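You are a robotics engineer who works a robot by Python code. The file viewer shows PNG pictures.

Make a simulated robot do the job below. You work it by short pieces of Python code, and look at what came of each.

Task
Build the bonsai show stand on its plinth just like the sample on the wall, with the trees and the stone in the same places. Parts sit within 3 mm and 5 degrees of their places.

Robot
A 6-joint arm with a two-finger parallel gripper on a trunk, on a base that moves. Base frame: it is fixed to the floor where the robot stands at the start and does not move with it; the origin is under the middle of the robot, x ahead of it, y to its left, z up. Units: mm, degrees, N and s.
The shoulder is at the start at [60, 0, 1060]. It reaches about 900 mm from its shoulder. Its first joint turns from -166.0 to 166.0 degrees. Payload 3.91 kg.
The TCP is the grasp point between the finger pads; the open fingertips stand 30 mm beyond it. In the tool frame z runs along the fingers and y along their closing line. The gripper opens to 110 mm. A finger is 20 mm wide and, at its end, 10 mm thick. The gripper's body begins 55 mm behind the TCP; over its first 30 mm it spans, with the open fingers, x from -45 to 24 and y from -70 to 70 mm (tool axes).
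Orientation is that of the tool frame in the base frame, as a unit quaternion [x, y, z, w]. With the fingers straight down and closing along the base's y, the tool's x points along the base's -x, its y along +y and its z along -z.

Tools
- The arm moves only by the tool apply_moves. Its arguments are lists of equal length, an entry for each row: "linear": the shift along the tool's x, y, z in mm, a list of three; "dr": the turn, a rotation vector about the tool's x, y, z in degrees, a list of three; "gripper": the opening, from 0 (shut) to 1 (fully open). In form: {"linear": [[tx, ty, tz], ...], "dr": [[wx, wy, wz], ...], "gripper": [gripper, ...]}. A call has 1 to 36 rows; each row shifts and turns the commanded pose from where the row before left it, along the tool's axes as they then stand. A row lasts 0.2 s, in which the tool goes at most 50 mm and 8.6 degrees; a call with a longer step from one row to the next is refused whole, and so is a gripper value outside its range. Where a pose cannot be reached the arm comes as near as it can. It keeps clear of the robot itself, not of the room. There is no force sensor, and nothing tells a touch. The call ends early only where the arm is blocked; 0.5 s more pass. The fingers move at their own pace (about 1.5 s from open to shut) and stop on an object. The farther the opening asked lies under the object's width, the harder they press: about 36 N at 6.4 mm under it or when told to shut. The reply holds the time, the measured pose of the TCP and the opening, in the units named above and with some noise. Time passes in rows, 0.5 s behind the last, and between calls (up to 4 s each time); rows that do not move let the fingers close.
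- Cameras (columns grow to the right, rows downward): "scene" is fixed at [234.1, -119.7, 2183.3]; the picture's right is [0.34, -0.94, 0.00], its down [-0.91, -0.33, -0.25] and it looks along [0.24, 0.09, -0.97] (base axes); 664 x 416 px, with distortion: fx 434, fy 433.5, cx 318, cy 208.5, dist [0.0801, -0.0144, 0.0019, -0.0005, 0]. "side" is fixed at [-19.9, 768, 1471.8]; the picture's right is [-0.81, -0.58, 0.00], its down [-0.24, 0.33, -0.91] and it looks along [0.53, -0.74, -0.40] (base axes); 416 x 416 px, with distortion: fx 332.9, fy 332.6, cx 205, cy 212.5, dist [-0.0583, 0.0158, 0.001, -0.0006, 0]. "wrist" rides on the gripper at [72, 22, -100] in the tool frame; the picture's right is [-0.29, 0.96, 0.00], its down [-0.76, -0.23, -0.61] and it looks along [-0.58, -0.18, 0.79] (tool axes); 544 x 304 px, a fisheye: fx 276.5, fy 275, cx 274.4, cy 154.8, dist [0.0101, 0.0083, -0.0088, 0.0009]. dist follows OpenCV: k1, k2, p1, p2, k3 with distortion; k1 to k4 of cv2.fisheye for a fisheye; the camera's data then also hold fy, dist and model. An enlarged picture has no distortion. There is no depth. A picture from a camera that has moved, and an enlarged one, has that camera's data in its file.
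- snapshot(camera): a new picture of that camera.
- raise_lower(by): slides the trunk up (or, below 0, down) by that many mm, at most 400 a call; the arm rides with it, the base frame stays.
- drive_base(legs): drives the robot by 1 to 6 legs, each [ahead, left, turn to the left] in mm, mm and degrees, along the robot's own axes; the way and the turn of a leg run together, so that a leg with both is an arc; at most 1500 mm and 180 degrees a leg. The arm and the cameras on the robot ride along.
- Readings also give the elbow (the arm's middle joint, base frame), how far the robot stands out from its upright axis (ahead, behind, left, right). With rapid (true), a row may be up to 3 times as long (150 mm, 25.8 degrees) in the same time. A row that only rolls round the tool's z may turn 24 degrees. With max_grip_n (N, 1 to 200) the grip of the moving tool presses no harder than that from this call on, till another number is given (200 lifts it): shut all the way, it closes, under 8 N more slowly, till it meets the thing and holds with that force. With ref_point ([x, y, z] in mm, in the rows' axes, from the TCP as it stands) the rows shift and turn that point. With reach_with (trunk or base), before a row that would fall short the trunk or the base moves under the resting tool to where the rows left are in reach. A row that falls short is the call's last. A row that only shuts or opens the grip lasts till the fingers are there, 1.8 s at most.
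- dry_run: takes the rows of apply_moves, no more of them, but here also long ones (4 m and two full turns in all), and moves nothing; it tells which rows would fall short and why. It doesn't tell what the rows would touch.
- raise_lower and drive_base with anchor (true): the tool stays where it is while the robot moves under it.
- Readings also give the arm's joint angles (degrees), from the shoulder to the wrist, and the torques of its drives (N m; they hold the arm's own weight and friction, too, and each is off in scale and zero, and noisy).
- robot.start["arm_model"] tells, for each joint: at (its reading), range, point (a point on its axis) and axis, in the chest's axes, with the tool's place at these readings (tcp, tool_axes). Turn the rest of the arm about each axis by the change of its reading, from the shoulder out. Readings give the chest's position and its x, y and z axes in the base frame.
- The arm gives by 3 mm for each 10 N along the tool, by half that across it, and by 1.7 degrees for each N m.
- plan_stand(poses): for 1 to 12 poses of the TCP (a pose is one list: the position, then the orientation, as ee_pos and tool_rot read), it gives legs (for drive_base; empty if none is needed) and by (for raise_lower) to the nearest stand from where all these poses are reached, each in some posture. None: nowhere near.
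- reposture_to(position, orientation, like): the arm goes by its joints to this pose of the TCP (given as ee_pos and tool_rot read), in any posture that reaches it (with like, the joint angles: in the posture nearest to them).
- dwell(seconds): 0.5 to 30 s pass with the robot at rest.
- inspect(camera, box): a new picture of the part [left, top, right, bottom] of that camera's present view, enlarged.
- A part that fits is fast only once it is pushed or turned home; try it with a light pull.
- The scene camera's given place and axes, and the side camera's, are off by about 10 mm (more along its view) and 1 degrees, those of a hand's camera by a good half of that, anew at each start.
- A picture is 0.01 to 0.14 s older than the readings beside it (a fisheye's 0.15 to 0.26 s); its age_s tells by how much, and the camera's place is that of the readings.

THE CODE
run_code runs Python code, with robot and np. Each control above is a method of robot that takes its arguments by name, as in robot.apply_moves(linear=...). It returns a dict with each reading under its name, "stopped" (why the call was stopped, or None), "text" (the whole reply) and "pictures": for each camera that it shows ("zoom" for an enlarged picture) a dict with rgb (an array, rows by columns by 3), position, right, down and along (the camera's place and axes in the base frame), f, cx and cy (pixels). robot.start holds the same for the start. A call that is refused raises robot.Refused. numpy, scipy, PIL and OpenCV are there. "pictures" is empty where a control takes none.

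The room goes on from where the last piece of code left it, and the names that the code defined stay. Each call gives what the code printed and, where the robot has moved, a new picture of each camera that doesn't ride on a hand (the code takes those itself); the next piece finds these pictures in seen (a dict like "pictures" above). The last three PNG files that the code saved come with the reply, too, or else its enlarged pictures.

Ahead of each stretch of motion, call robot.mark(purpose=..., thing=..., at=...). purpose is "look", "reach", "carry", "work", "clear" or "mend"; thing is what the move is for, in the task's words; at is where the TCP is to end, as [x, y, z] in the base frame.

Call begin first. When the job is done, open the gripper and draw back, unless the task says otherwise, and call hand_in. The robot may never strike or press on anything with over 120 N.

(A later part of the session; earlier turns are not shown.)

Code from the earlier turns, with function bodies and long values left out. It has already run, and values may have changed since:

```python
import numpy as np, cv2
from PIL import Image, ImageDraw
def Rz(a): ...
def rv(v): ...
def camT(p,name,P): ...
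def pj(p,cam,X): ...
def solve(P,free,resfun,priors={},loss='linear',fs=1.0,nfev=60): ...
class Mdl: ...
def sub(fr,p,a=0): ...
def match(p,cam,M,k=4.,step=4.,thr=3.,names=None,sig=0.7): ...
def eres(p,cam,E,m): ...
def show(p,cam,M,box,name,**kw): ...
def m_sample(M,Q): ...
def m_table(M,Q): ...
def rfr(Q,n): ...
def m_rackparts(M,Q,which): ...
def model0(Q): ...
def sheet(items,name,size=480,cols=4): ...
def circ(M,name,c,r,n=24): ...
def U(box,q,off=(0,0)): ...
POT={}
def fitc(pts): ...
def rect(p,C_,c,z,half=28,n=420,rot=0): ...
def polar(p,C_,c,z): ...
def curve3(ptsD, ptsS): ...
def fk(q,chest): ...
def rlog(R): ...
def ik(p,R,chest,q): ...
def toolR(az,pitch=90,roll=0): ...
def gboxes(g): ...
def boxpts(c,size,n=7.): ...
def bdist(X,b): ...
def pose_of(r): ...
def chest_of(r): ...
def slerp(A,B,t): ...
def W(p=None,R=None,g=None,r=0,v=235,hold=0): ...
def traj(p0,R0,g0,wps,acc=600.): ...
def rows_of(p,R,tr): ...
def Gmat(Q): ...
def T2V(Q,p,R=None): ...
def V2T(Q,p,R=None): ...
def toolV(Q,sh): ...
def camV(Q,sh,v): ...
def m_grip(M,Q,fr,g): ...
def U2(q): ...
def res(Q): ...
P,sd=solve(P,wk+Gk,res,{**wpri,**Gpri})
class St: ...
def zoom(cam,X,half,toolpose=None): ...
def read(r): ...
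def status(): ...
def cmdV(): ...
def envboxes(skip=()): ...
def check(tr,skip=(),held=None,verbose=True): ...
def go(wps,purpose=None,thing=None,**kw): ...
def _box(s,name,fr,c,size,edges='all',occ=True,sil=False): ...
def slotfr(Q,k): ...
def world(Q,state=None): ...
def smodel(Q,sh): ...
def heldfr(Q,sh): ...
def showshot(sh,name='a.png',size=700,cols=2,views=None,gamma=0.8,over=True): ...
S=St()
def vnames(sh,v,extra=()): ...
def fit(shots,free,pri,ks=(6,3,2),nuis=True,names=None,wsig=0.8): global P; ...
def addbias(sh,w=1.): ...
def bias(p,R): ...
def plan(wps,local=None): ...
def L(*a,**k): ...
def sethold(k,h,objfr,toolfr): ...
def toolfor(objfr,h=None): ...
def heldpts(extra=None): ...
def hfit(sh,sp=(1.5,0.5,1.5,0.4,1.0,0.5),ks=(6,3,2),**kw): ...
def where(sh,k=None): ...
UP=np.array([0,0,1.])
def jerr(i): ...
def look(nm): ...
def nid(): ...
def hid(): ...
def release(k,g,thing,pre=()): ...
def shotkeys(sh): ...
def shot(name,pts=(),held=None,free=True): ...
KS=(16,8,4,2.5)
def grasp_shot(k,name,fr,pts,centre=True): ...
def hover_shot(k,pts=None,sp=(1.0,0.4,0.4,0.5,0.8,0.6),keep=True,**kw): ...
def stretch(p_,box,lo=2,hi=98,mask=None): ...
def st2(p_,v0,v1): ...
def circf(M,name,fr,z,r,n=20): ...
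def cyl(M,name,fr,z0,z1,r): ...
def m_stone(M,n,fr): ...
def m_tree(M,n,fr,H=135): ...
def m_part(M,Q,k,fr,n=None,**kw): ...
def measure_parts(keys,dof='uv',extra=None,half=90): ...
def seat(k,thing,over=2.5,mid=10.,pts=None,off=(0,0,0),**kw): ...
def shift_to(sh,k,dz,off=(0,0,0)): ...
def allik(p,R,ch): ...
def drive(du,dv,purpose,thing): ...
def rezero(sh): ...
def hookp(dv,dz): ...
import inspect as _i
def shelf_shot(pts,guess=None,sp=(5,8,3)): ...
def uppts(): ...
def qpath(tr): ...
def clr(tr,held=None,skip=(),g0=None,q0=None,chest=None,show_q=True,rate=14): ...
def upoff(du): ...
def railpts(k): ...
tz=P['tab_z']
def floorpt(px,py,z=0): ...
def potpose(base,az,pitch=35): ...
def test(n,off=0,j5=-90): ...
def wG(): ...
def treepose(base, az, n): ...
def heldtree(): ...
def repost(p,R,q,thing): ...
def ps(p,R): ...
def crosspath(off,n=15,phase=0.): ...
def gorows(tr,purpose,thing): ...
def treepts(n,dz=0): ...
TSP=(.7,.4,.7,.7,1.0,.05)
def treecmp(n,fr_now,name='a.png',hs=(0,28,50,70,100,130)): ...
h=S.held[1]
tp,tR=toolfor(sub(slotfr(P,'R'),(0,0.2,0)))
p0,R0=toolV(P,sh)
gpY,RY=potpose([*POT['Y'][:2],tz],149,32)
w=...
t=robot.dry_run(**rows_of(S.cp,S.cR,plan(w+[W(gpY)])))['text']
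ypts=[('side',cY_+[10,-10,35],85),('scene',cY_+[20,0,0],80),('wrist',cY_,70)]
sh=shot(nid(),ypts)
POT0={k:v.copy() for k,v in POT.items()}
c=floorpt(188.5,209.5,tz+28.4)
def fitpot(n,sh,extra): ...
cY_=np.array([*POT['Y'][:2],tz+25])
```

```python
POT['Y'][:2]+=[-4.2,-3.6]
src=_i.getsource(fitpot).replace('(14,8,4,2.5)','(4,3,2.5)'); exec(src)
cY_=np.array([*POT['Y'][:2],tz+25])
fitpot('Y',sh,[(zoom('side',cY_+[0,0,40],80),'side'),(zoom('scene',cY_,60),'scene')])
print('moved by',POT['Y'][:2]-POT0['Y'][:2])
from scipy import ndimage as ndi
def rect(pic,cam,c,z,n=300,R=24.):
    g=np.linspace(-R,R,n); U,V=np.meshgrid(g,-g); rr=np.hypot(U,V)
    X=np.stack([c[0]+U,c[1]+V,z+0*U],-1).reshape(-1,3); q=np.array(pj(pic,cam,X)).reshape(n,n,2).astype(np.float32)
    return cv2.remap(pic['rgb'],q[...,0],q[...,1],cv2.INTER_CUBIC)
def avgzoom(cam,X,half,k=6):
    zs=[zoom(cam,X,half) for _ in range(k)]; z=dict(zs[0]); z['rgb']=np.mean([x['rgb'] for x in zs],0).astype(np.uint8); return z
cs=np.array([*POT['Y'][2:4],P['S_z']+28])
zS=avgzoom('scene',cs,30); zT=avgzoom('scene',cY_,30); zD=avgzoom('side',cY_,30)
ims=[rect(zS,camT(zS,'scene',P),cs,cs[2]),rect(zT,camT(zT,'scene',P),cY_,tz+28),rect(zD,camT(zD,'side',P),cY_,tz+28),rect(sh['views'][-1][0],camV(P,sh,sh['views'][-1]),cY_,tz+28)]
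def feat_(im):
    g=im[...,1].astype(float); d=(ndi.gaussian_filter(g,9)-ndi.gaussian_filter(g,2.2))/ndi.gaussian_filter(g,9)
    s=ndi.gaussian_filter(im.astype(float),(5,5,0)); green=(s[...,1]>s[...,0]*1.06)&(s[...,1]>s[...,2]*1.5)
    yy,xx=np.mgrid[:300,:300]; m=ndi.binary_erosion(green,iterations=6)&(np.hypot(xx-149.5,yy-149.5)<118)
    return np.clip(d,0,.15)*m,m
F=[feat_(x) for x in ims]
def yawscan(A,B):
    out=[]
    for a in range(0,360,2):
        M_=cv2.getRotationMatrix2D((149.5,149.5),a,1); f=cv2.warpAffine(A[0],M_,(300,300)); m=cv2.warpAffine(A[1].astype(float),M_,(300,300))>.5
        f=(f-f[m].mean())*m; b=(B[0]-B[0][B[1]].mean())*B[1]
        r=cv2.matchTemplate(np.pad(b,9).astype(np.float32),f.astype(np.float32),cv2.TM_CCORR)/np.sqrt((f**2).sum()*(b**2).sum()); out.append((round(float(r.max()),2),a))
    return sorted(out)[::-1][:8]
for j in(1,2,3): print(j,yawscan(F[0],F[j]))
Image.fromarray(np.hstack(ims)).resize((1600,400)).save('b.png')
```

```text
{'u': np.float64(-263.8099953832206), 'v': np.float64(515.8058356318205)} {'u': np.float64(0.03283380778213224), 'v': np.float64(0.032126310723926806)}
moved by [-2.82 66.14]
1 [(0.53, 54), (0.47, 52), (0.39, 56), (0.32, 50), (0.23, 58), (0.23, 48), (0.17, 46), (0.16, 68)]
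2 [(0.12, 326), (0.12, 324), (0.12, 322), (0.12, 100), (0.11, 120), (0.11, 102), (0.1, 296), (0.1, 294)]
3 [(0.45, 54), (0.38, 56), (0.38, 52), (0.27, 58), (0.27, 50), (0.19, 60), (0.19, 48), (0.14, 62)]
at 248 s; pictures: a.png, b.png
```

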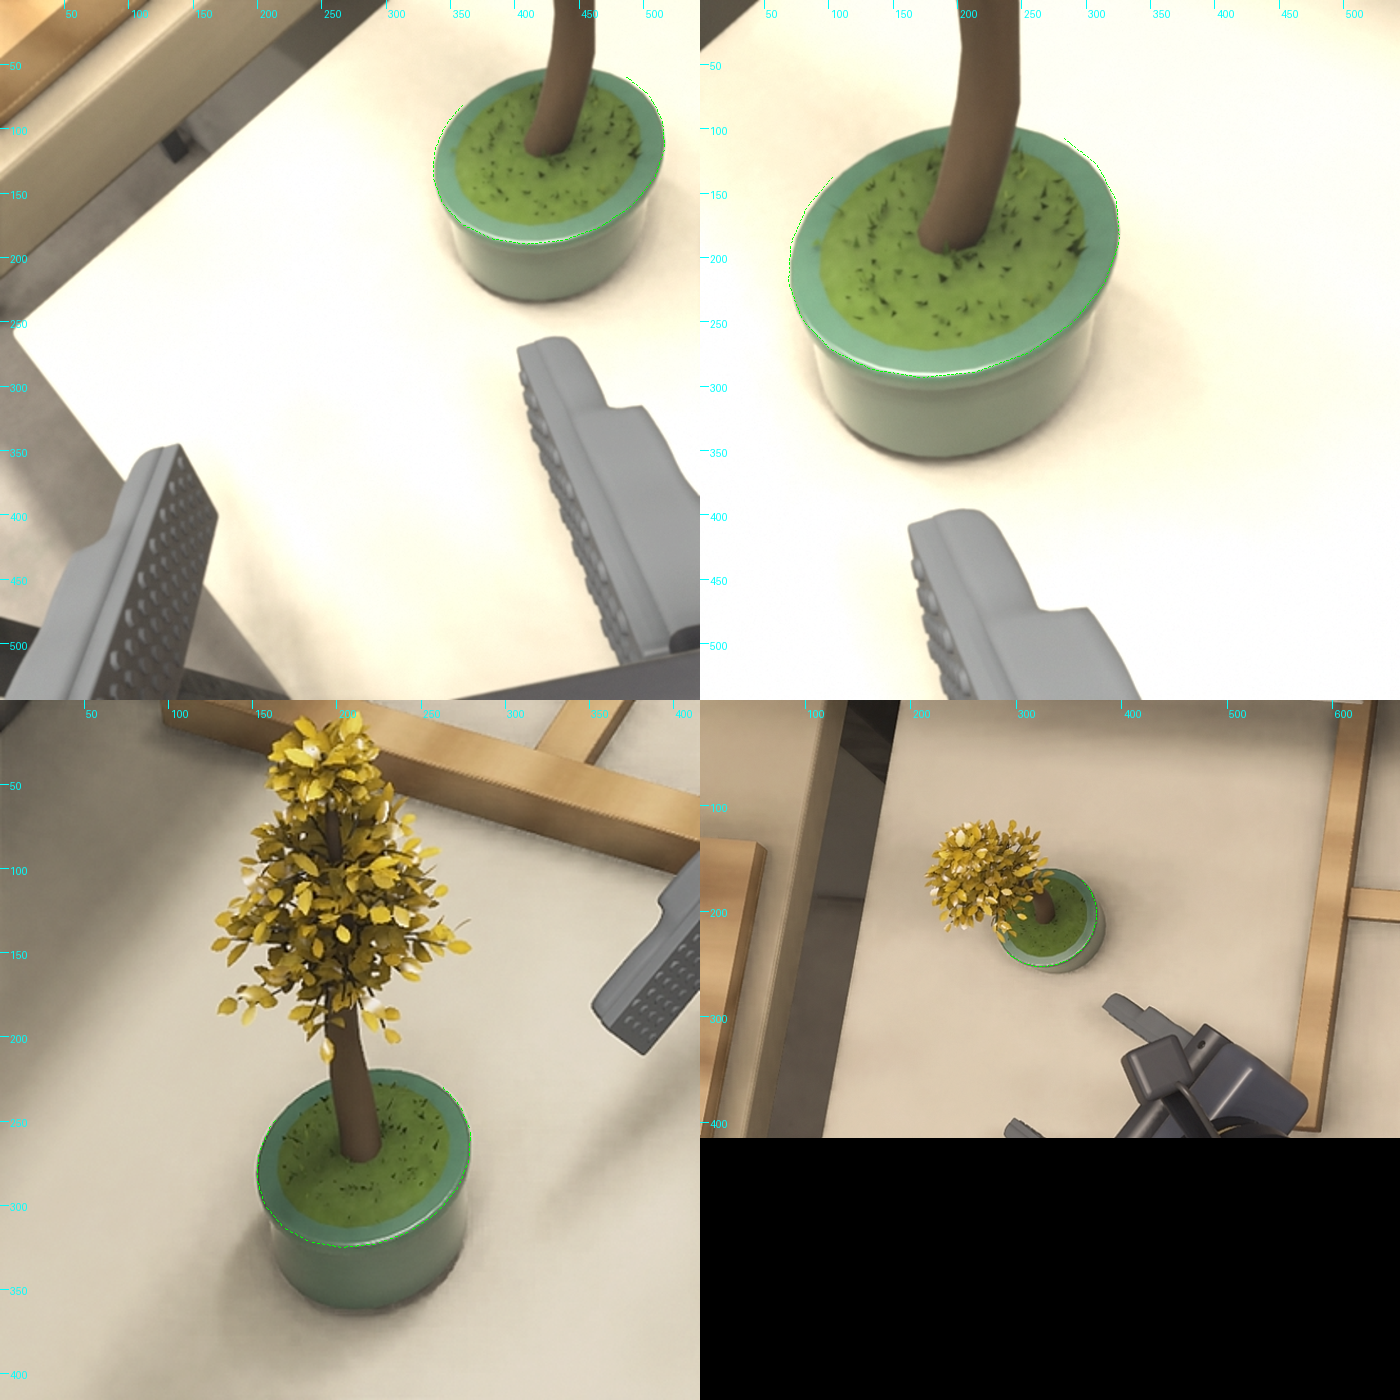

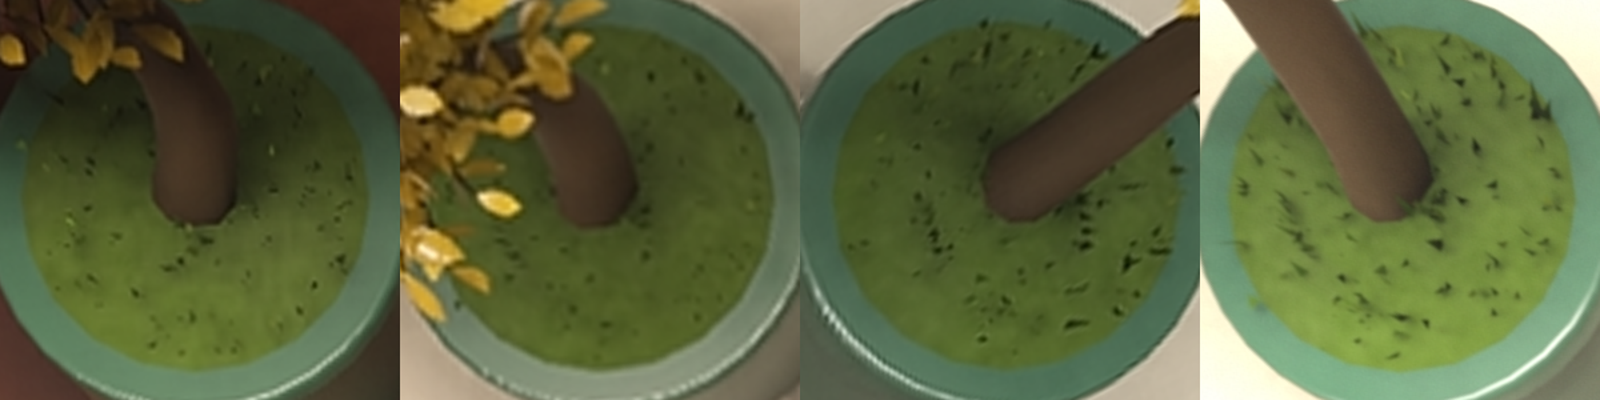

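```python
gpY,RY=potpose([*POT['Y'][:2],tz],149,32)
w=[L(gpY-52*RY[:,2]+[3,-8,0],RY,v=140,r=12),L(gpY-38*RY[:,2],RY,v=100,hold=3)]
d=clr(plan(w+[L(gpY)]),g0=66); assert min(d[:6])>8
t=robot.dry_run(**rows_of(S.cp,S.cR,plan(w+[L(gpY)])))['text']; assert 'every row' in t,t
go(w,'reach','yellow tree')
cY_=np.array([*POT['Y'][:2],tz+20])
ypts=[('side',cY_+[10,-10,35],85),('scene',cY_+[20,0,0],80),('wrist',cY_,70)]
sh=shot(nid(),ypts); fit([sh],[],{},ks=KS); addbias(sh)
print('off',toolV(P,sh)[0]-(gpY-38*RY[:,2]),rlog(toolV(P,sh)[1]@RY.T))
showshot(sh,views=[1,2,3],cols=3,size=560)
```

```text
0 [-215.  438.  840.] [ -18.   59.  104.  -68.  -50. -161.]  (23.2, 'treeYcrown', 'tip') (31.3, 'tab', 'tip')
1 [-213.  464.  842.] [ -18.   60.   99.  -71.  -49. -156.]  (22.2, 'treeYcrown', 'tip') (25.9, 'treeYpot', 'tip')
2 [-218.  483.  840.] [ -18.   61.   95.  -73.  -48. -153.]  (20.8, 'treeYpot', 'tip') (21.4, 'treeYcrown', 'tip')
3 [-226.  491.  836.] [ -19.   62.   93.  -73.  -47. -152.]  (14.1, 'treeYpot', 'tip') (20.3, 'treeYcrown', 'tip')
4 [-226.  491.  836.] [ -19.   62.   93.  -73.  -47. -152.]  (14.1, 'treeYpot', 'tip') (20.3, 'treeYcrown', 'tip')
5 [-226.  491.  836.] [ -19.   62.   93.  -73.  -47. -152.]  (14.1, 'treeYpot', 'tip') (20.3, 'treeYcrown', 'tip')
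6 [-226.  491.  836.] [ -19.   62.   93.  -73.  -47. -152.]  (14.1, 'treeYpot', 'tip') (20.3, 'treeYcrown', 'tip')
7 [-233.  496.  830.] [ -20.   63.   92.  -72.  -47. -152.]  (10.0, 'treeYpot', 'tip') (20.5, 'treeYcrown', 'tip')
8 [-247.  504.  820.] [ -22.   65.   90.  -71.  -46. -151.]  (6.6, 'treeYpot', 'tip') (11.0, 'tab', 'tip')
9 [-253.  508.  816.] [ -23.   66.   88.  -70.  -45. -151.]  (6.5, 'tab', 'tip') (6.9, 'treeYpot', 'tip')
t 249.9 stopped None | V [-227.16  493.26  833.85] | meas-cmd [-1.65  1.89 -1.91] rot [ 0.09 -0.24 -0.23] | gap 66.5 | q [ -20.   62.   93.  -72.  -47. -152.] | tq [ -0.59 -19.61  -3.06   0.29  -0.88  -0.03]
s110 [('wrist', 103, 0.42), ('side', 71, 0.14), ('scene', 66, 0.34), ('wrist', 112, 0.86)] [ 2.99 -1.68  0.12  0.25  0.11 -0.06] -0.36

bias [ 1.33  0.2  -1.79] [ 0.07 -0.11  0.02] actual V [-224.17  491.58  833.97]
off [-0.35 -0.21 -0.86] [-0.04 -0.14  0.07]
at 250 s; pictures: scene, side, a.png
```

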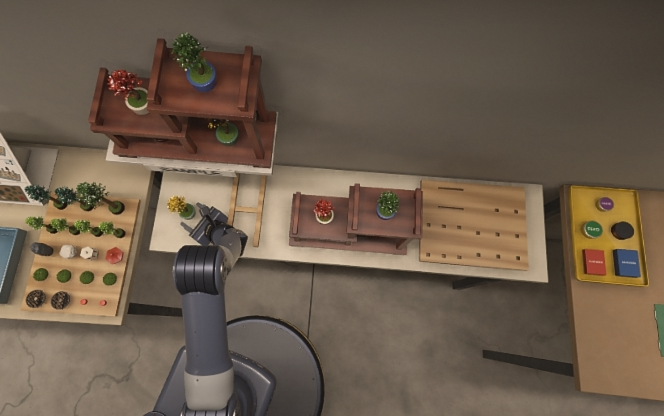

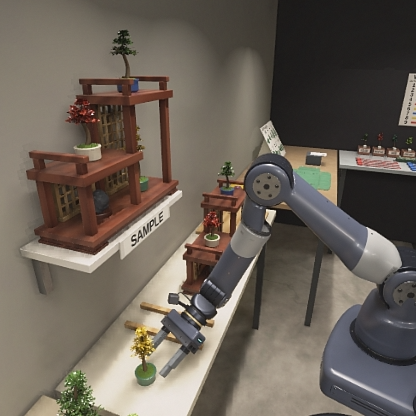

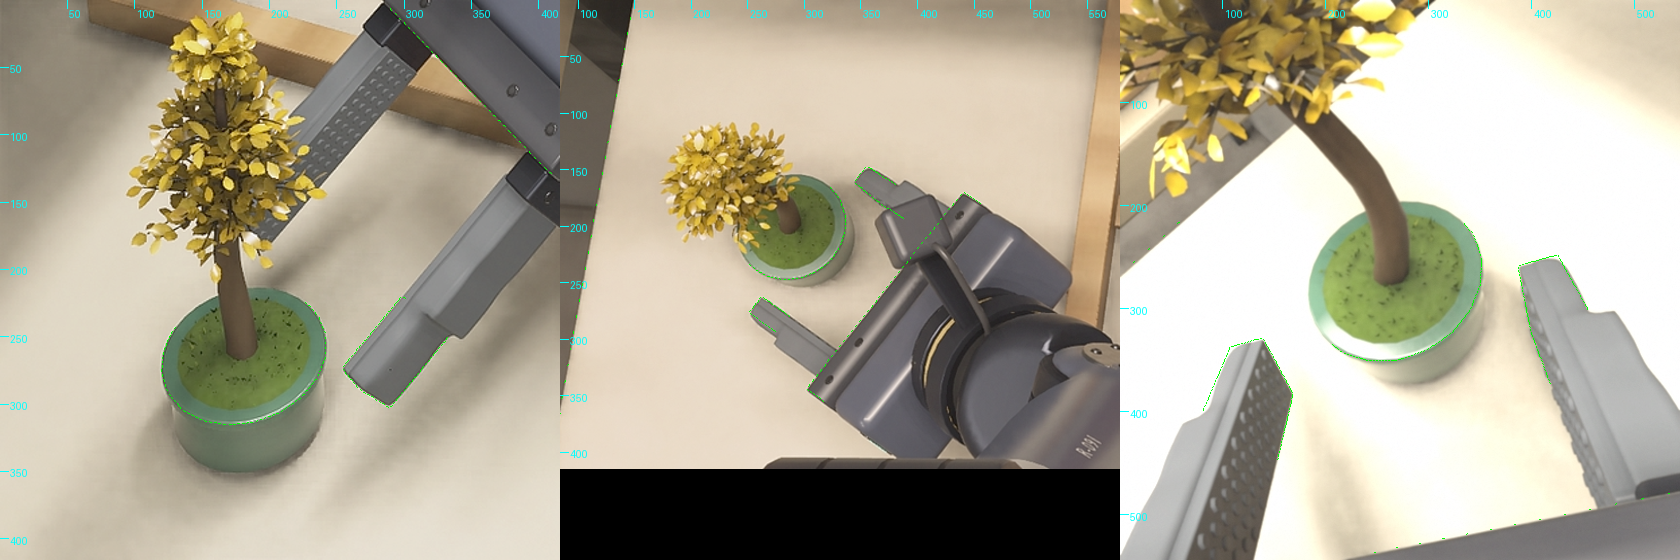

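```python
go([L(gpY+[0,0,0.6],RY,v=80,hold=1),W(g=0),W(hold=1)],'reach','yellow tree')
frY=(np.array([*POT['Y'][:2],tz]),Rz(54-0.3))
sh=grasp_shot('Y','Y',frY,ypts)
showshot(sh,views=[1,2,3],cols=3,size=560)
def heldtree():
    k,h=S.held; fr=(np.array([P[h+'_%d'%i] for i in range(3)]),rv([P[h+'_%d'%i] for i in(3,4,5)])@S.hR[h]); pts=[]
    for z,r in[(0,23),(4,25),(15,25),(28,26),(80,38),(90,40),(100,40),(110,38),(120,34),(135,28),(165,20)]:
        a=np.radians(np.arange(0,360,10)); pts.append(np.stack([r*np.cos(a),r*np.sin(a),z+0*a],1))
    return fr[0]+np.vstack(pts)@fr[1].T
g0=toolV(P,sh)[0]; oY=slotfr(P,'Y')[0]; print(oY)
dY=np.array([np.cos(np.radians(95)),np.sin(np.radians(95)),0])
w=[L(g0+[3,-2,26],v=110,r=18),W(*treepose([-150,440,845],138,'Y'),r=70),W(*treepose([20,358,850],118,'Y'),r=80),W(*treepose([oY[0]+8,358,836],95,'Y'),r=55),W(*treepose(oY-70*dY+[0,0,14],95,'Y'),v=150,hold=3)]
w2=[W(*treepose(oY+[0,0,8],95,'Y'),v=80)]
tr=plan(w+w2); d=clr(tr,held=(heldtree(),50.6))
print(robot.dry_run(**rows_of(S.cp,S.cR,tr))['text'])
```

```text
t 252.0 stopped None | V [-252.47  510.81  816.95] | meas-cmd [ 0.32  2.63 -0.13] rot [-0.15 -0.25 -0.15] | gap 50.4 | q [ -23.   66.   88.  -70.  -45. -151.] | tq [ -1.12 -20.49  -3.63   0.21  -0.79   0.  ]
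s111 [('wrist', 76, 0.43), ('side', 79, 0.16), ('scene', 54, 0.19), ('wrist', 67, 0.83)] [ 1.82 -2.79 -1.    0.09 -0.22 -0.16] 0.26

bias [ 2.14 -0.16 -1.13] [-0.18 -0.48  0.02] actual V [-250.65  508.02  815.95]
in hand [-18.18  -0.09  29.68]
[336.51 490.05 814.98]
0 [-250.  506.  832.] [ -23.   63.   90.  -71.  -45. -150.]  (16.5, 'tab', 'held') (44.4, 'batten', 'box')
1 [-234.  495.  848.] [ -21.   60.   94.  -71.  -45. -151.]  (32.1, 'tab', 'held') (51.5, 'batten', 'motor')
2 [-199.  471.  859.] [ -17.   57.  101.  -68.  -47. -156.]  (43.0, 'tab', 'held') (54.2, 'batten', 'motor')
3 [-163.  446.  869.] [ -12.   53.  108.  -66.  -48. -160.]  (43.8, 'batten', 'held') (53.0, 'tab', 'held')
4 [-124.  423.  876.] [  -7.   51.  114.  -65.  -50. -164.]  (43.6, 'batten', 'held') (59.6, 'tab', 'held')
5 [-85. 401. 879.] [  -0.   50.  118.  -65.  -52. -167.]  (47.0, 'batten', 'held') (62.9, 'tab', 'held')
6 [-45. 381. 880.] [   7.   49.  121.  -65.  -53. -170.]  (48.0, 'batten', 'held') (64.0, 'tab', 'held')
7 [ -3. 363. 881.] [  15.   49.  123.  -68.  -54. -171.]  (49.3, 'batten', 'held') (64.6, 'tab', 'held')
8 [ 40. 351. 880.] [  23.   49.  122.  -72.  -55. -170.]  (43.7, '@lo', 'held') (52.4, '@RL', 'held')
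9 [ 85. 346. 879.] [  29.   50.  120.  -76.  -55. -167.]  (35.5, '@lo', 'held') (39.7, '@RL', 'held')
10 [130. 345. 877.] [  35.   50.  116.  -80.  -54. -163.]  (35.6, '@lo', 'held') (42.5, '@RL', 'held')
11 [175. 345. 875.] [  39.   52.  111.  -84.  -54. -159.]  (35.0, '@lo', 'held') (55.0, 'pl', 'held')
12 [220. 344. 873.] [  42.   53.  105.  -87.  -54. -154.]  (34.6, '@lo', 'held') (48.3, '@FU', 'held')
13 [265. 344. 871.] [  45.   55.  100.  -90.  -54. -149.]  (34.4, '@lo', 'held') (42.7, '@FU', 'held')
14 [310. 347. 868.] [  48.   58.   93.  -92.  -53. -144.]  (39.6, '@lo', 'held') (49.0, 'pl', 'held')
15 [336. 366. 865.] [  47.   60.   87.  -92.  -52. -140.]  (30.8, 'pl', 'held') (40.7, '@lo', 'held')
16 [343. 392. 862.] [  44.   62.   84.  -91.  -50. -137.]  (15.4, 'pl', 'held') (32.8, '@lo', 'held')
17 [343. 406. 860.] [  43.   62.   82.  -91.  -49. -136.]  (13.8, 'pl', 'held') (28.7, '@FR', 'held')
18 [343. 406. 860.] [  43.   62.   82.  -91.  -49. -136.]  (13.8, 'pl', 'held') (28.7, '@FR', 'held')
19 [343. 406. 860.] [  43.   62.   82.  -91.  -49. -136.]  (13.8, 'pl', 'held') (28.7, '@FR', 'held')
20 [343. 406. 860.] [  43.   62.   82.  -91.  -49. -136.]  (13.8, 'pl', 'held') (28.7, '@FR', 'held')
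21 [342. 419. 859.] [  41.   63.   80.  -90.  -49. -135.]  (12.6, 'pl', 'held') (26.6, '@lo', 'held')
22 [341. 434. 858.] [  40.   64.   79.  -90.  -48. -134.]  (11.3, 'pl', 'held') (25.2, '@lo', 'held')
23 [339. 450. 856.] [  38.   65.   77.  -90.  -47. -132.]  (10.0, 'pl', 'held') (23.7, '@FR', 'rail')
24 [338. 465. 855.] [  37.   66.   75.  -90.  -46. -131.]  (8.7, 'pl', 'held') (14.6, '@FR', 'rail')
25 [337. 476. 854.] [  36.   66.   73.  -90.  -45. -130.]  (7.7, 'pl', 'held') (9.4, '@LT', 'held')
every row is in reach
at 252 s; pictures: scene, side, a.png
```

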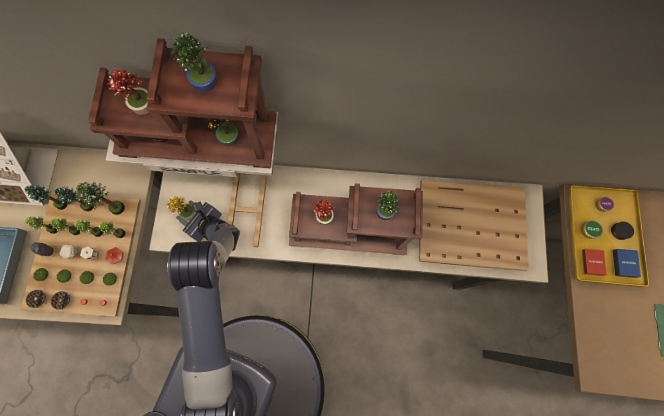

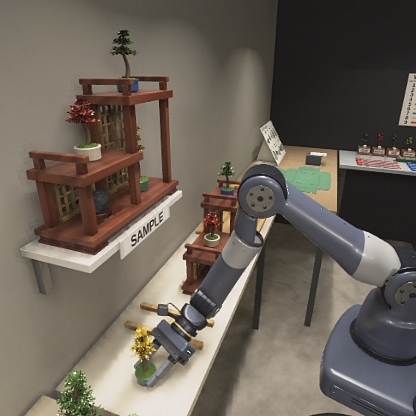

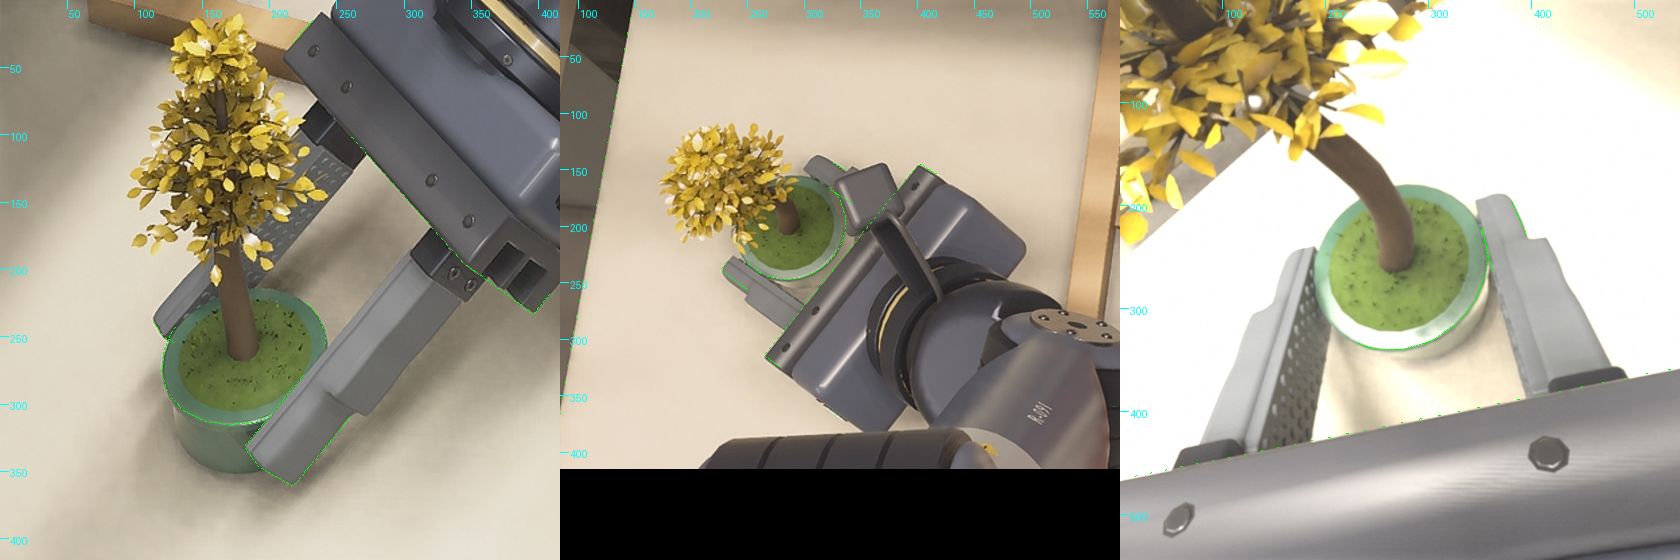

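```python
w=[L(g0+[3,-2,26],v=110,r=18),W(*treepose([-150,450,870],138,'Y'),r=70),W(*treepose([20,362,895],120,'Y'),r=80),W(*treepose([oY[0]+8,356,846],95,'Y'),r=55),W(*treepose(oY-70*dY+[0,0,16],95,'Y'),v=150,hold=3)]
tr=plan(w); d=clr(tr,held=(heldtree(),50.6)); assert min(d[2:])>14
t=robot.dry_run(**rows_of(S.cp,S.cR,tr))['text']; assert 'every row' in t,t
go(w,'carry','yellow tree')
o=oY-70*dY+[0,0,16]
sh=shot(nid(),[('side',o+[0,0,50],90),('scene',o+[0,-10,25],85),('wrist',o+[0,0,25],70)],S.held); hfit(sh,sp=(1.2,.3,1.2,.3,.5,.05),ks=(24,)+KS); addbias(sh); where(sh); showshot(sh)
```

```text
0 [-250.  507.  833.] [ -23.   63.   90.  -71.  -45. -150.]  (16.9, 'tab', 'held') (44.7, 'batten', 'box')
1 [-234.  497.  852.] [ -21.   60.   94.  -71.  -45. -150.]  (35.7, 'tab', 'held') (54.6, 'batten', 'motor')
2 [-199.  476.  870.] [ -17.   55.  101.  -70.  -46. -153.]  (54.5, 'tab', 'held') (65.6, 'batten', 'motor')
3 [-163.  454.  888.] [ -12.   50.  107.  -69.  -47. -155.]  (61.1, 'batten', 'held') (72.2, 'tab', 'held')
4 [-125.  432.  902.] [  -7.   47.  113.  -69.  -48. -157.]  (69.6, 'batten', 'held') (85.6, 'tab', 'held')
5 [-85. 410. 910.] [  -1.   44.  118.  -70.  -50. -159.]  (78.6, 'batten', 'held') (85.1, '@lo', 'rail')
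6 [-45. 388. 916.] [   7.   42.  121.  -72.  -51. -161.]  (74.2, '@lo', 'rail') (84.0, '@RL', 'rail')
7 [ -3. 369. 921.] [  15.   41.  123.  -75.  -52. -161.]  (64.2, '@lo', 'fin') (74.6, '@RL', 'rail')
8 [ 41. 355. 921.] [  23.   41.  122.  -79.  -53. -160.]  (41.4, '@lo', 'tip') (51.7, '@RL', 'held')
9 [ 86. 349. 917.] [  29.   42.  120.  -83.  -54. -158.]  (38.2, '@RL', 'held') (43.4, '@lo', 'tip')
10 [132. 347. 910.] [  35.   44.  116.  -86.  -54. -156.]  (40.6, '@RL', 'held') (44.4, '@lo', 'held')
11 [177. 346. 903.] [  39.   47.  111.  -88.  -54. -153.]  (40.9, '@lo', 'held') (64.3, '@RL', 'held')
12 [223. 345. 896.] [  43.   50.  105.  -90.  -54. -150.]  (38.4, '@lo', 'held') (47.2, '@FU', 'held')
13 [268. 344. 889.] [  46.   53.  100.  -92.  -54. -146.]  (37.3, '@lo', 'held') (43.3, '@FU', 'held')
14 [313. 346. 881.] [  48.   56.   93.  -93.  -53. -142.]  (42.6, '@lo', 'held') (53.3, '@FU', 'held')
15 [338. 365. 873.] [  47.   59.   88.  -93.  -52. -139.]  (36.3, 'pl', 'held') (41.8, '@up', 'held')
16 [343. 392. 865.] [  44.   61.   84.  -92.  -50. -137.]  (19.2, 'pl', 'held') (32.9, '@lo', 'held')
17 [343. 406. 862.] [  43.   62.   82.  -91.  -49. -136.]  (15.8, 'pl', 'held') (28.7, '@FR', 'held')
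18 [343. 406. 862.] [  43.   62.   82.  -91.  -49. -136.]  (15.8, 'pl', 'held') (28.7, '@FR', 'held')
19 [343. 406. 862.] [  43.   62.   82.  -91.  -49. -136.]  (15.8, 'pl', 'held') (28.7, '@FR', 'held')
20 [343. 406. 862.] [  43.   62.   82.  -91.  -49. -136.]  (15.8, 'pl', 'held') (28.7, '@FR', 'held')
t 257.3 stopped None | V [341.01 408.15 862.93] | meas-cmd [-2.    1.79  0.84] rot [-0.08  0.14 -0.12] | gap 50.4 | q [  42.   62.   82.  -91.  -49. -136.] | tq [ -0.44 -20.63  -5.19   0.36  -0.75   0.08]
s113 [('wrist', 210, 0.49), ('side', 62, 0.26), ('scene', 78, 0.33), ('wrist', 155, 0.41)] [ 3.16 -1.71  0.61  0.05  0.03 -0.08] 0.04
h112_0 -18.64(0.27) | h112_1 -0.05(0.18) | h112_2 30.49(0.32) | h112_3 -0.02(0.29) | h112_4 -0.13(0.43) | h112_5 -0.00(0.05)
bias [1.15 0.07 1.44] [-0.04  0.1  -0.04] actual V [344.17 406.44 863.53]
part - place [  6.37 -67.94  16.46] rot [-0.19  0.31  0.1 ]
at 257 s; pictures: scene, side, a.png
```

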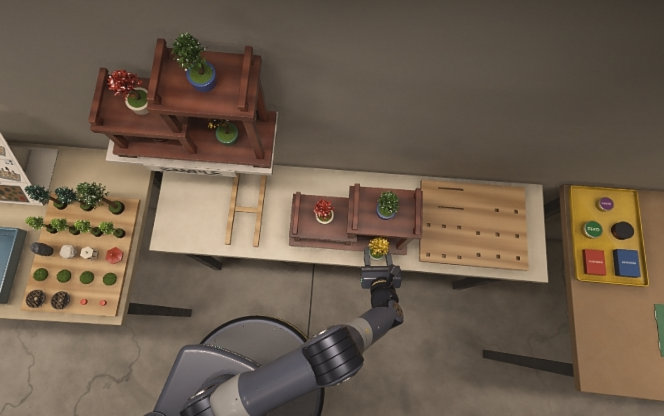

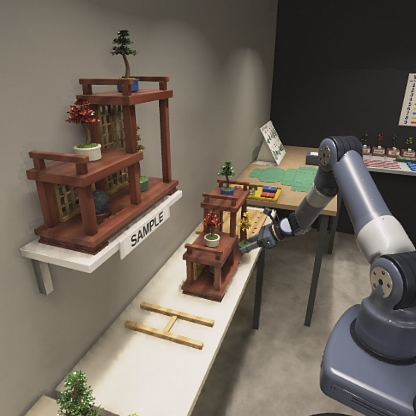

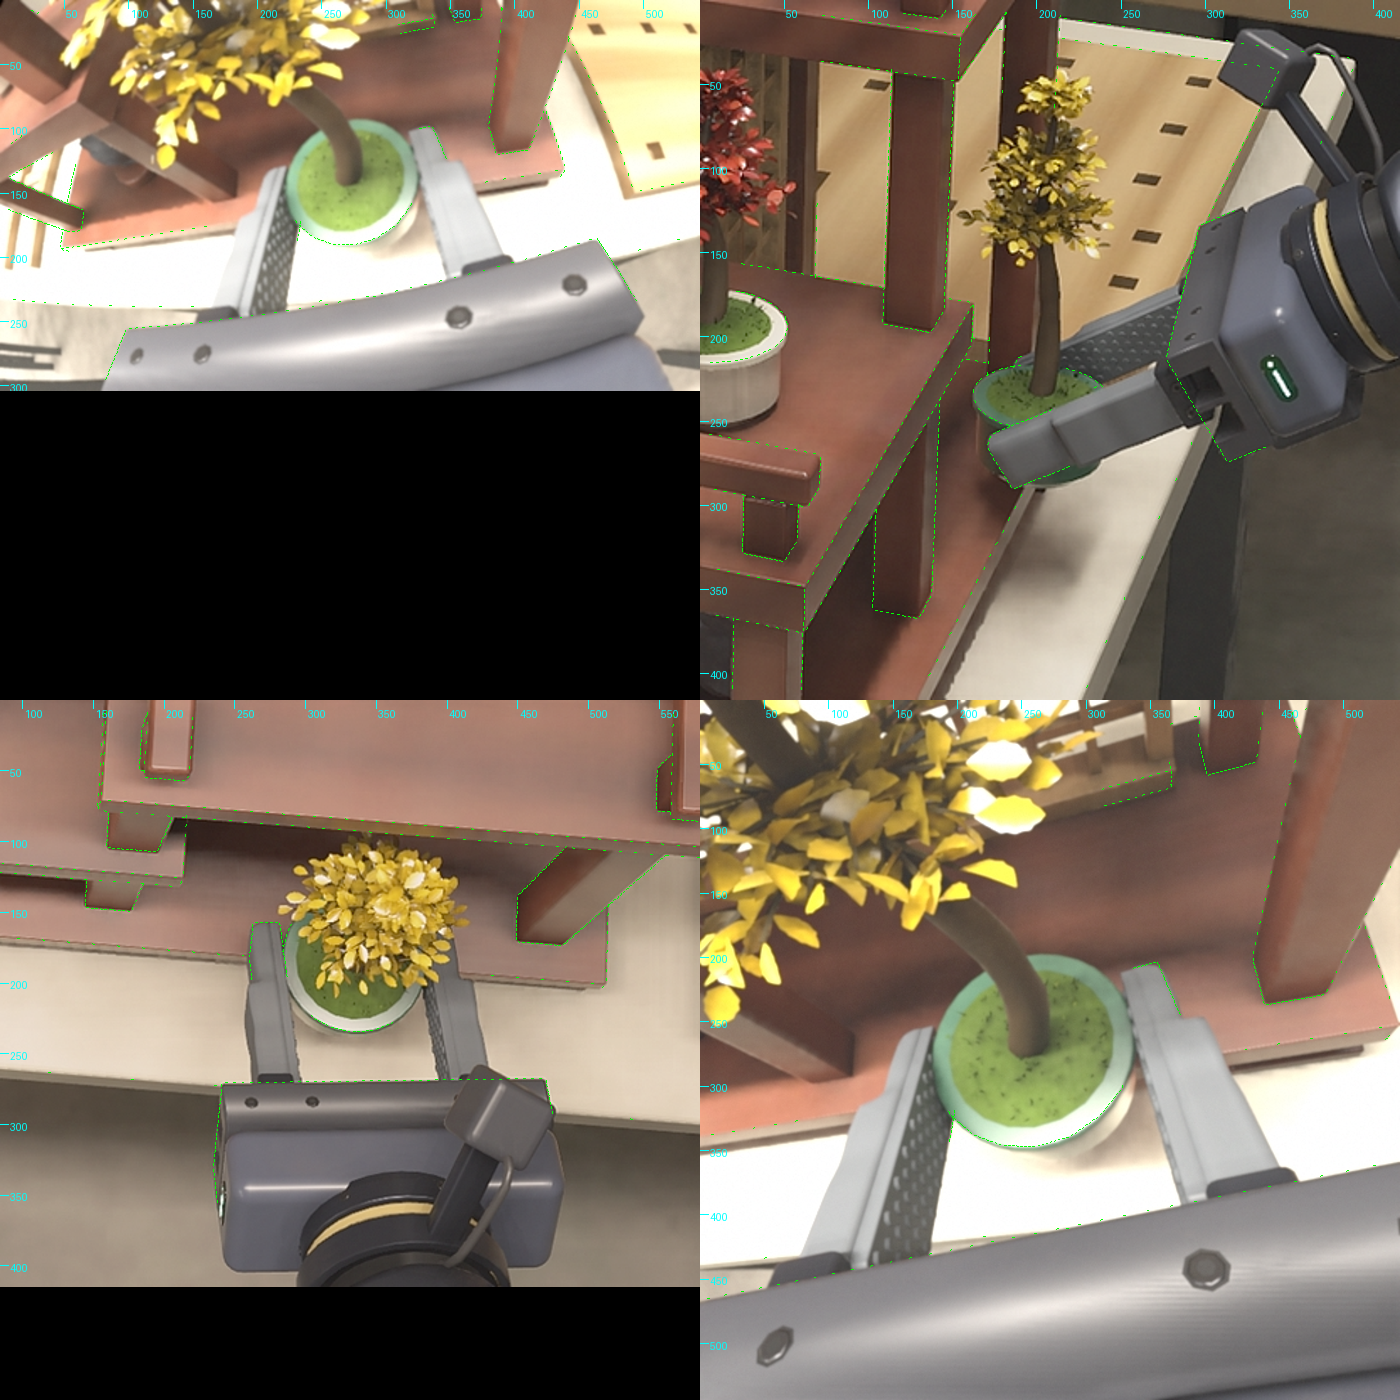

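```python
S.h0={k:P[k] for k in S.h0}
tp,tR=toolfor(slotfr(P,'Y'))
w=[L(tp+12*UP-18*dY,tR,v=100,r=10),L(tp+5.5*UP,v=50,hold=3)]
d=clr(plan(w),held=(heldtree(),50.6),skip=['pl']); assert min(d)>7
go(w,'carry','yellow tree')
def ypl(): return [('side',oY+[0,-40,50],90),('scene',oY+[0,-50,25],85),('wrist',oY+[0,0,25],75)]
sh=shot(nid(),ypl(),S.held); hfit(sh,sp=(.3,.2,.3,.3,.4,.05),ks=KS); addbias(sh); where(sh); showshot(sh)
```

```text
0 [342. 422. 861.] [  41.   63.   81.  -90.  -48. -135.]  (26.1, '@lo', 'held') (27.6, '@FR', 'held')
1 [340. 441. 859.] [  39.   64.   79.  -89.  -47. -134.]  (24.1, '@lo', 'held') (27.3, '@FR', 'fin')
2 [338. 457. 857.] [  37.   65.   77.  -89.  -46. -133.]  (18.6, '@FR', 'rail') (22.3, '@lo', 'rail')
3 [337. 467. 854.] [  36.   66.   75.  -89.  -45. -132.]  (14.8, '@FR', 'rail') (18.5, '@LT', 'held')
4 [337. 474. 851.] [  36.   66.   74.  -88.  -45. -131.]  (10.9, '@LT', 'held') (14.7, '@FR', 'rail')
5 [337. 474. 851.] [  36.   66.   74.  -88.  -45. -131.]  (10.9, '@LT', 'held') (14.7, '@FR', 'rail')
6 [337. 474. 851.] [  36.   66.   74.  -88.  -45. -131.]  (10.9, '@LT', 'held') (14.7, '@FR', 'rail')
7 [337. 474. 851.] [  36.   66.   74.  -88.  -45. -131.]  (10.9, '@LT', 'held') (14.7, '@FR', 'rail')
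t 258.9 stopped None | V [334.14 473.82 851.7 ] | meas-cmd [-2.68 -0.41  0.61] rot [ 0.06  0.23 -0.41] | gap 50.4 | q [  36.   66.   75.  -88.  -45. -132.] | tq [ -0.31 -22.39  -5.46   0.41  -0.8    0.03]
s114 [('wrist', 256, 0.34), ('side', 33, 0.24), ('scene', 54, 0.38), ('wrist', 138, 0.48)] [ 3.14 -0.92  0.15 -0.07  0.09 -0.17] 0.16
h112_0 -18.85(0.25) | h112_1 -0.03(0.17) | h112_2 30.34(0.25) | h112_3 -0.00(0.29) | h112_4 0.15(0.33) | h112_5 -0.00(0.05)
bias [ 0.45 -1.34  0.75] [ 0.16  0.05 -0.38] actual V [337.27 472.9  851.84]
part - place [-0.51 -1.53  4.77] rot [ 0.48 -0.02 -0.33]
at 259 s; pictures: scene, side, a.png
```

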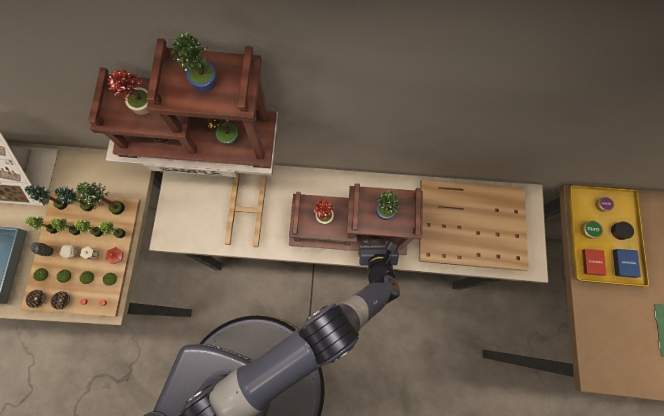

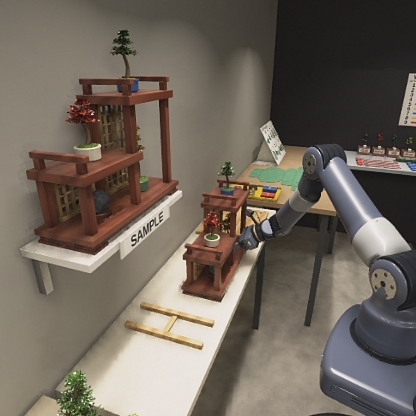

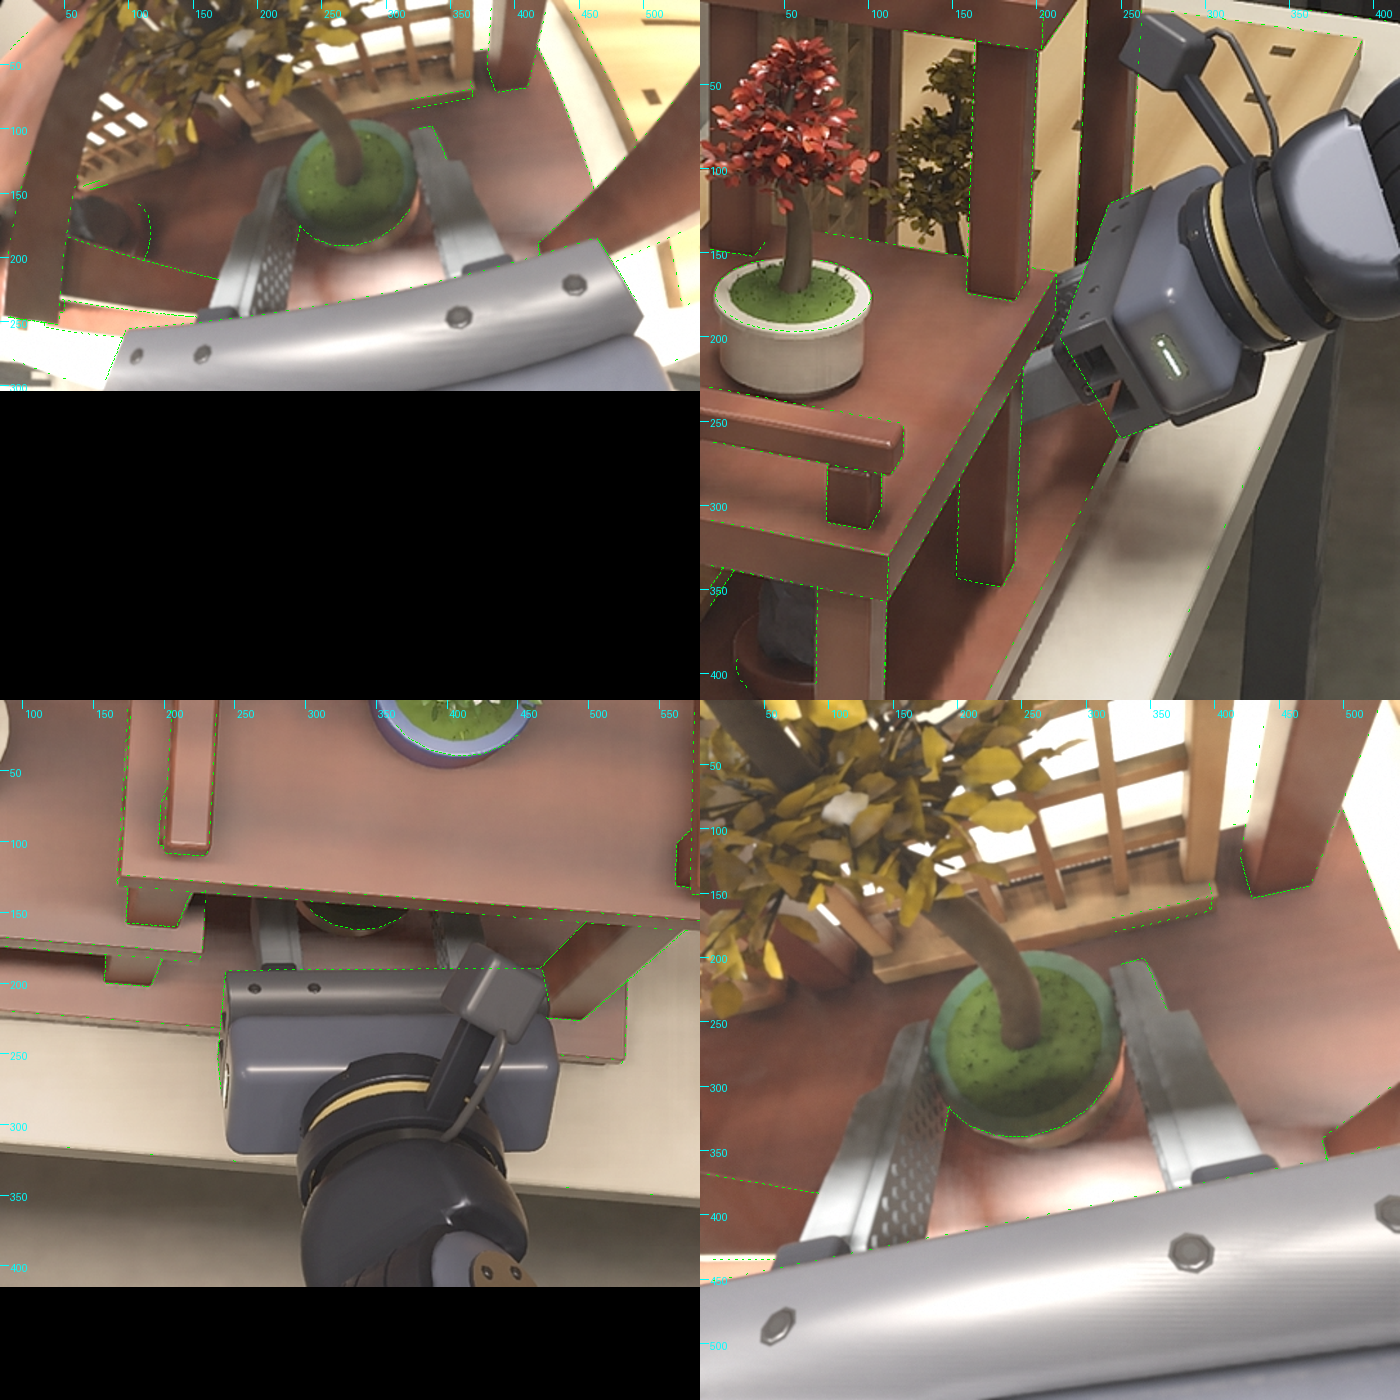

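```python
S.h0={k:P[k] for k in S.h0}
tp,tR=toolfor(slotfr(P,'Y'))
go([L(tp+2.5*UP,tR,v=15,r=1.5),L(tp-0.5*UP,v=12,hold=3)],'carry','yellow tree')
sh=shot(nid(),ypl(),S.held); hfit(sh,sp=(.3,.2,.3,.3,.4,.05),ks=KS); addbias(sh); where(sh); print('tool-seat',toolV(P,sh)[0]-tp); showshot(sh,views=[1,2,3],cols=3,size=560)
p0,R0=toolV(P,sh)
w=[L(p0-45*dY+[0,0,12],g=64,v=110,r=25),L(p0-105*dY+[0,0,32],v=200,r=30),W([330,300,905],v=200,hold=3)]
S.built.append('Y'); d=clr(plan(w),g0=64); S.built.remove('Y')
print(robot.dry_run(**rows_of(S.cp,S.cR,plan(w)))['text'])
```

```text
t 260.2 stopped None | V [335.5  475.72 846.9 ] | meas-cmd [-1.94 -0.32  0.95] rot [ 0.19  0.09 -0.25] | gap 50.4 | q [  36.   67.   73.  -89.  -45. -131.] | tq [  0.17 -20.9   -5.12   0.35  -0.45   0.02]
s115 [('wrist', 250, 0.48), ('side', 34, 0.42), ('scene', 53, 0.62), ('wrist', 138, 0.59)] [ 3.4  -1.12  0.24  0.13 -0.12 -0.22] 0.16
h112_0 -18.85(0.25) | h112_1 0.03(0.17) | h112_2 30.38(0.26) | h112_3 0.04(0.29) | h112_4 0.14(0.33) | h112_5 0.00(0.05)
bias [ 1.46 -1.45  1.19] [ 0.08 -0.03 -0.02] actual V [338.9  474.6  847.14]
part - place [ 1.01 -0.12 -0.11] rot [-0.1  -0.06  0.39]
tool-seat [ 1.01 -0.1  -0.06]
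0 [339. 461. 850.] [  37.   66.   75.  -89.  -46. -132.]  (7.6, '@Ypot', 'tip') (10.3, 'pl', 'tip')
1 [341. 441. 855.] [  39.   64.   78.  -90.  -47. -133.]  (12.0, '@Ypot', 'tip') (15.9, 'pl', 'tip')
2 [343. 416. 863.] [  42.   62.   81.  -91.  -48. -135.]  (23.6, 'pl', 'tip') (24.3, '@FR', 'fin')
3 [345. 380. 875.] [  45.   59.   85.  -93.  -51. -137.]  (36.1, '@FR', 'tip') (43.2, 'pl', 'tip')
4 [340. 344. 888.] [  49.   56.   90.  -95.  -53. -139.]  (68.7, '@FR', 'tip') (74.9, '@lo', 'tip')
5 [332. 313. 899.] [  52.   53.   95.  -97.  -54. -141.]  (97.5, '@lo', 'tip') (100.2, '@FR', 'tip')
6 [329. 301. 904.] [  54.   52.   96.  -97.  -55. -141.]  (108.3, '@lo', 'tip') (111.3, 'tab', 'tip')
7 [329. 301. 904.] [  54.   52.   96.  -97.  -55. -141.]  (108.3, '@lo', 'tip') (111.3, 'tab', 'tip')
8 [329. 301. 904.] [  54.   52.   96.  -97.  -55. -141.]  (108.3, '@lo', 'tip') (111.3, 'tab', 'tip')
9 [329. 301. 904.] [  54.   52.   96.  -97.  -55. -141.]  (108.3, '@lo', 'tip') (111.3, 'tab', 'tip')
every row is in reach
at 260 s; pictures: scene, side, a.png
```

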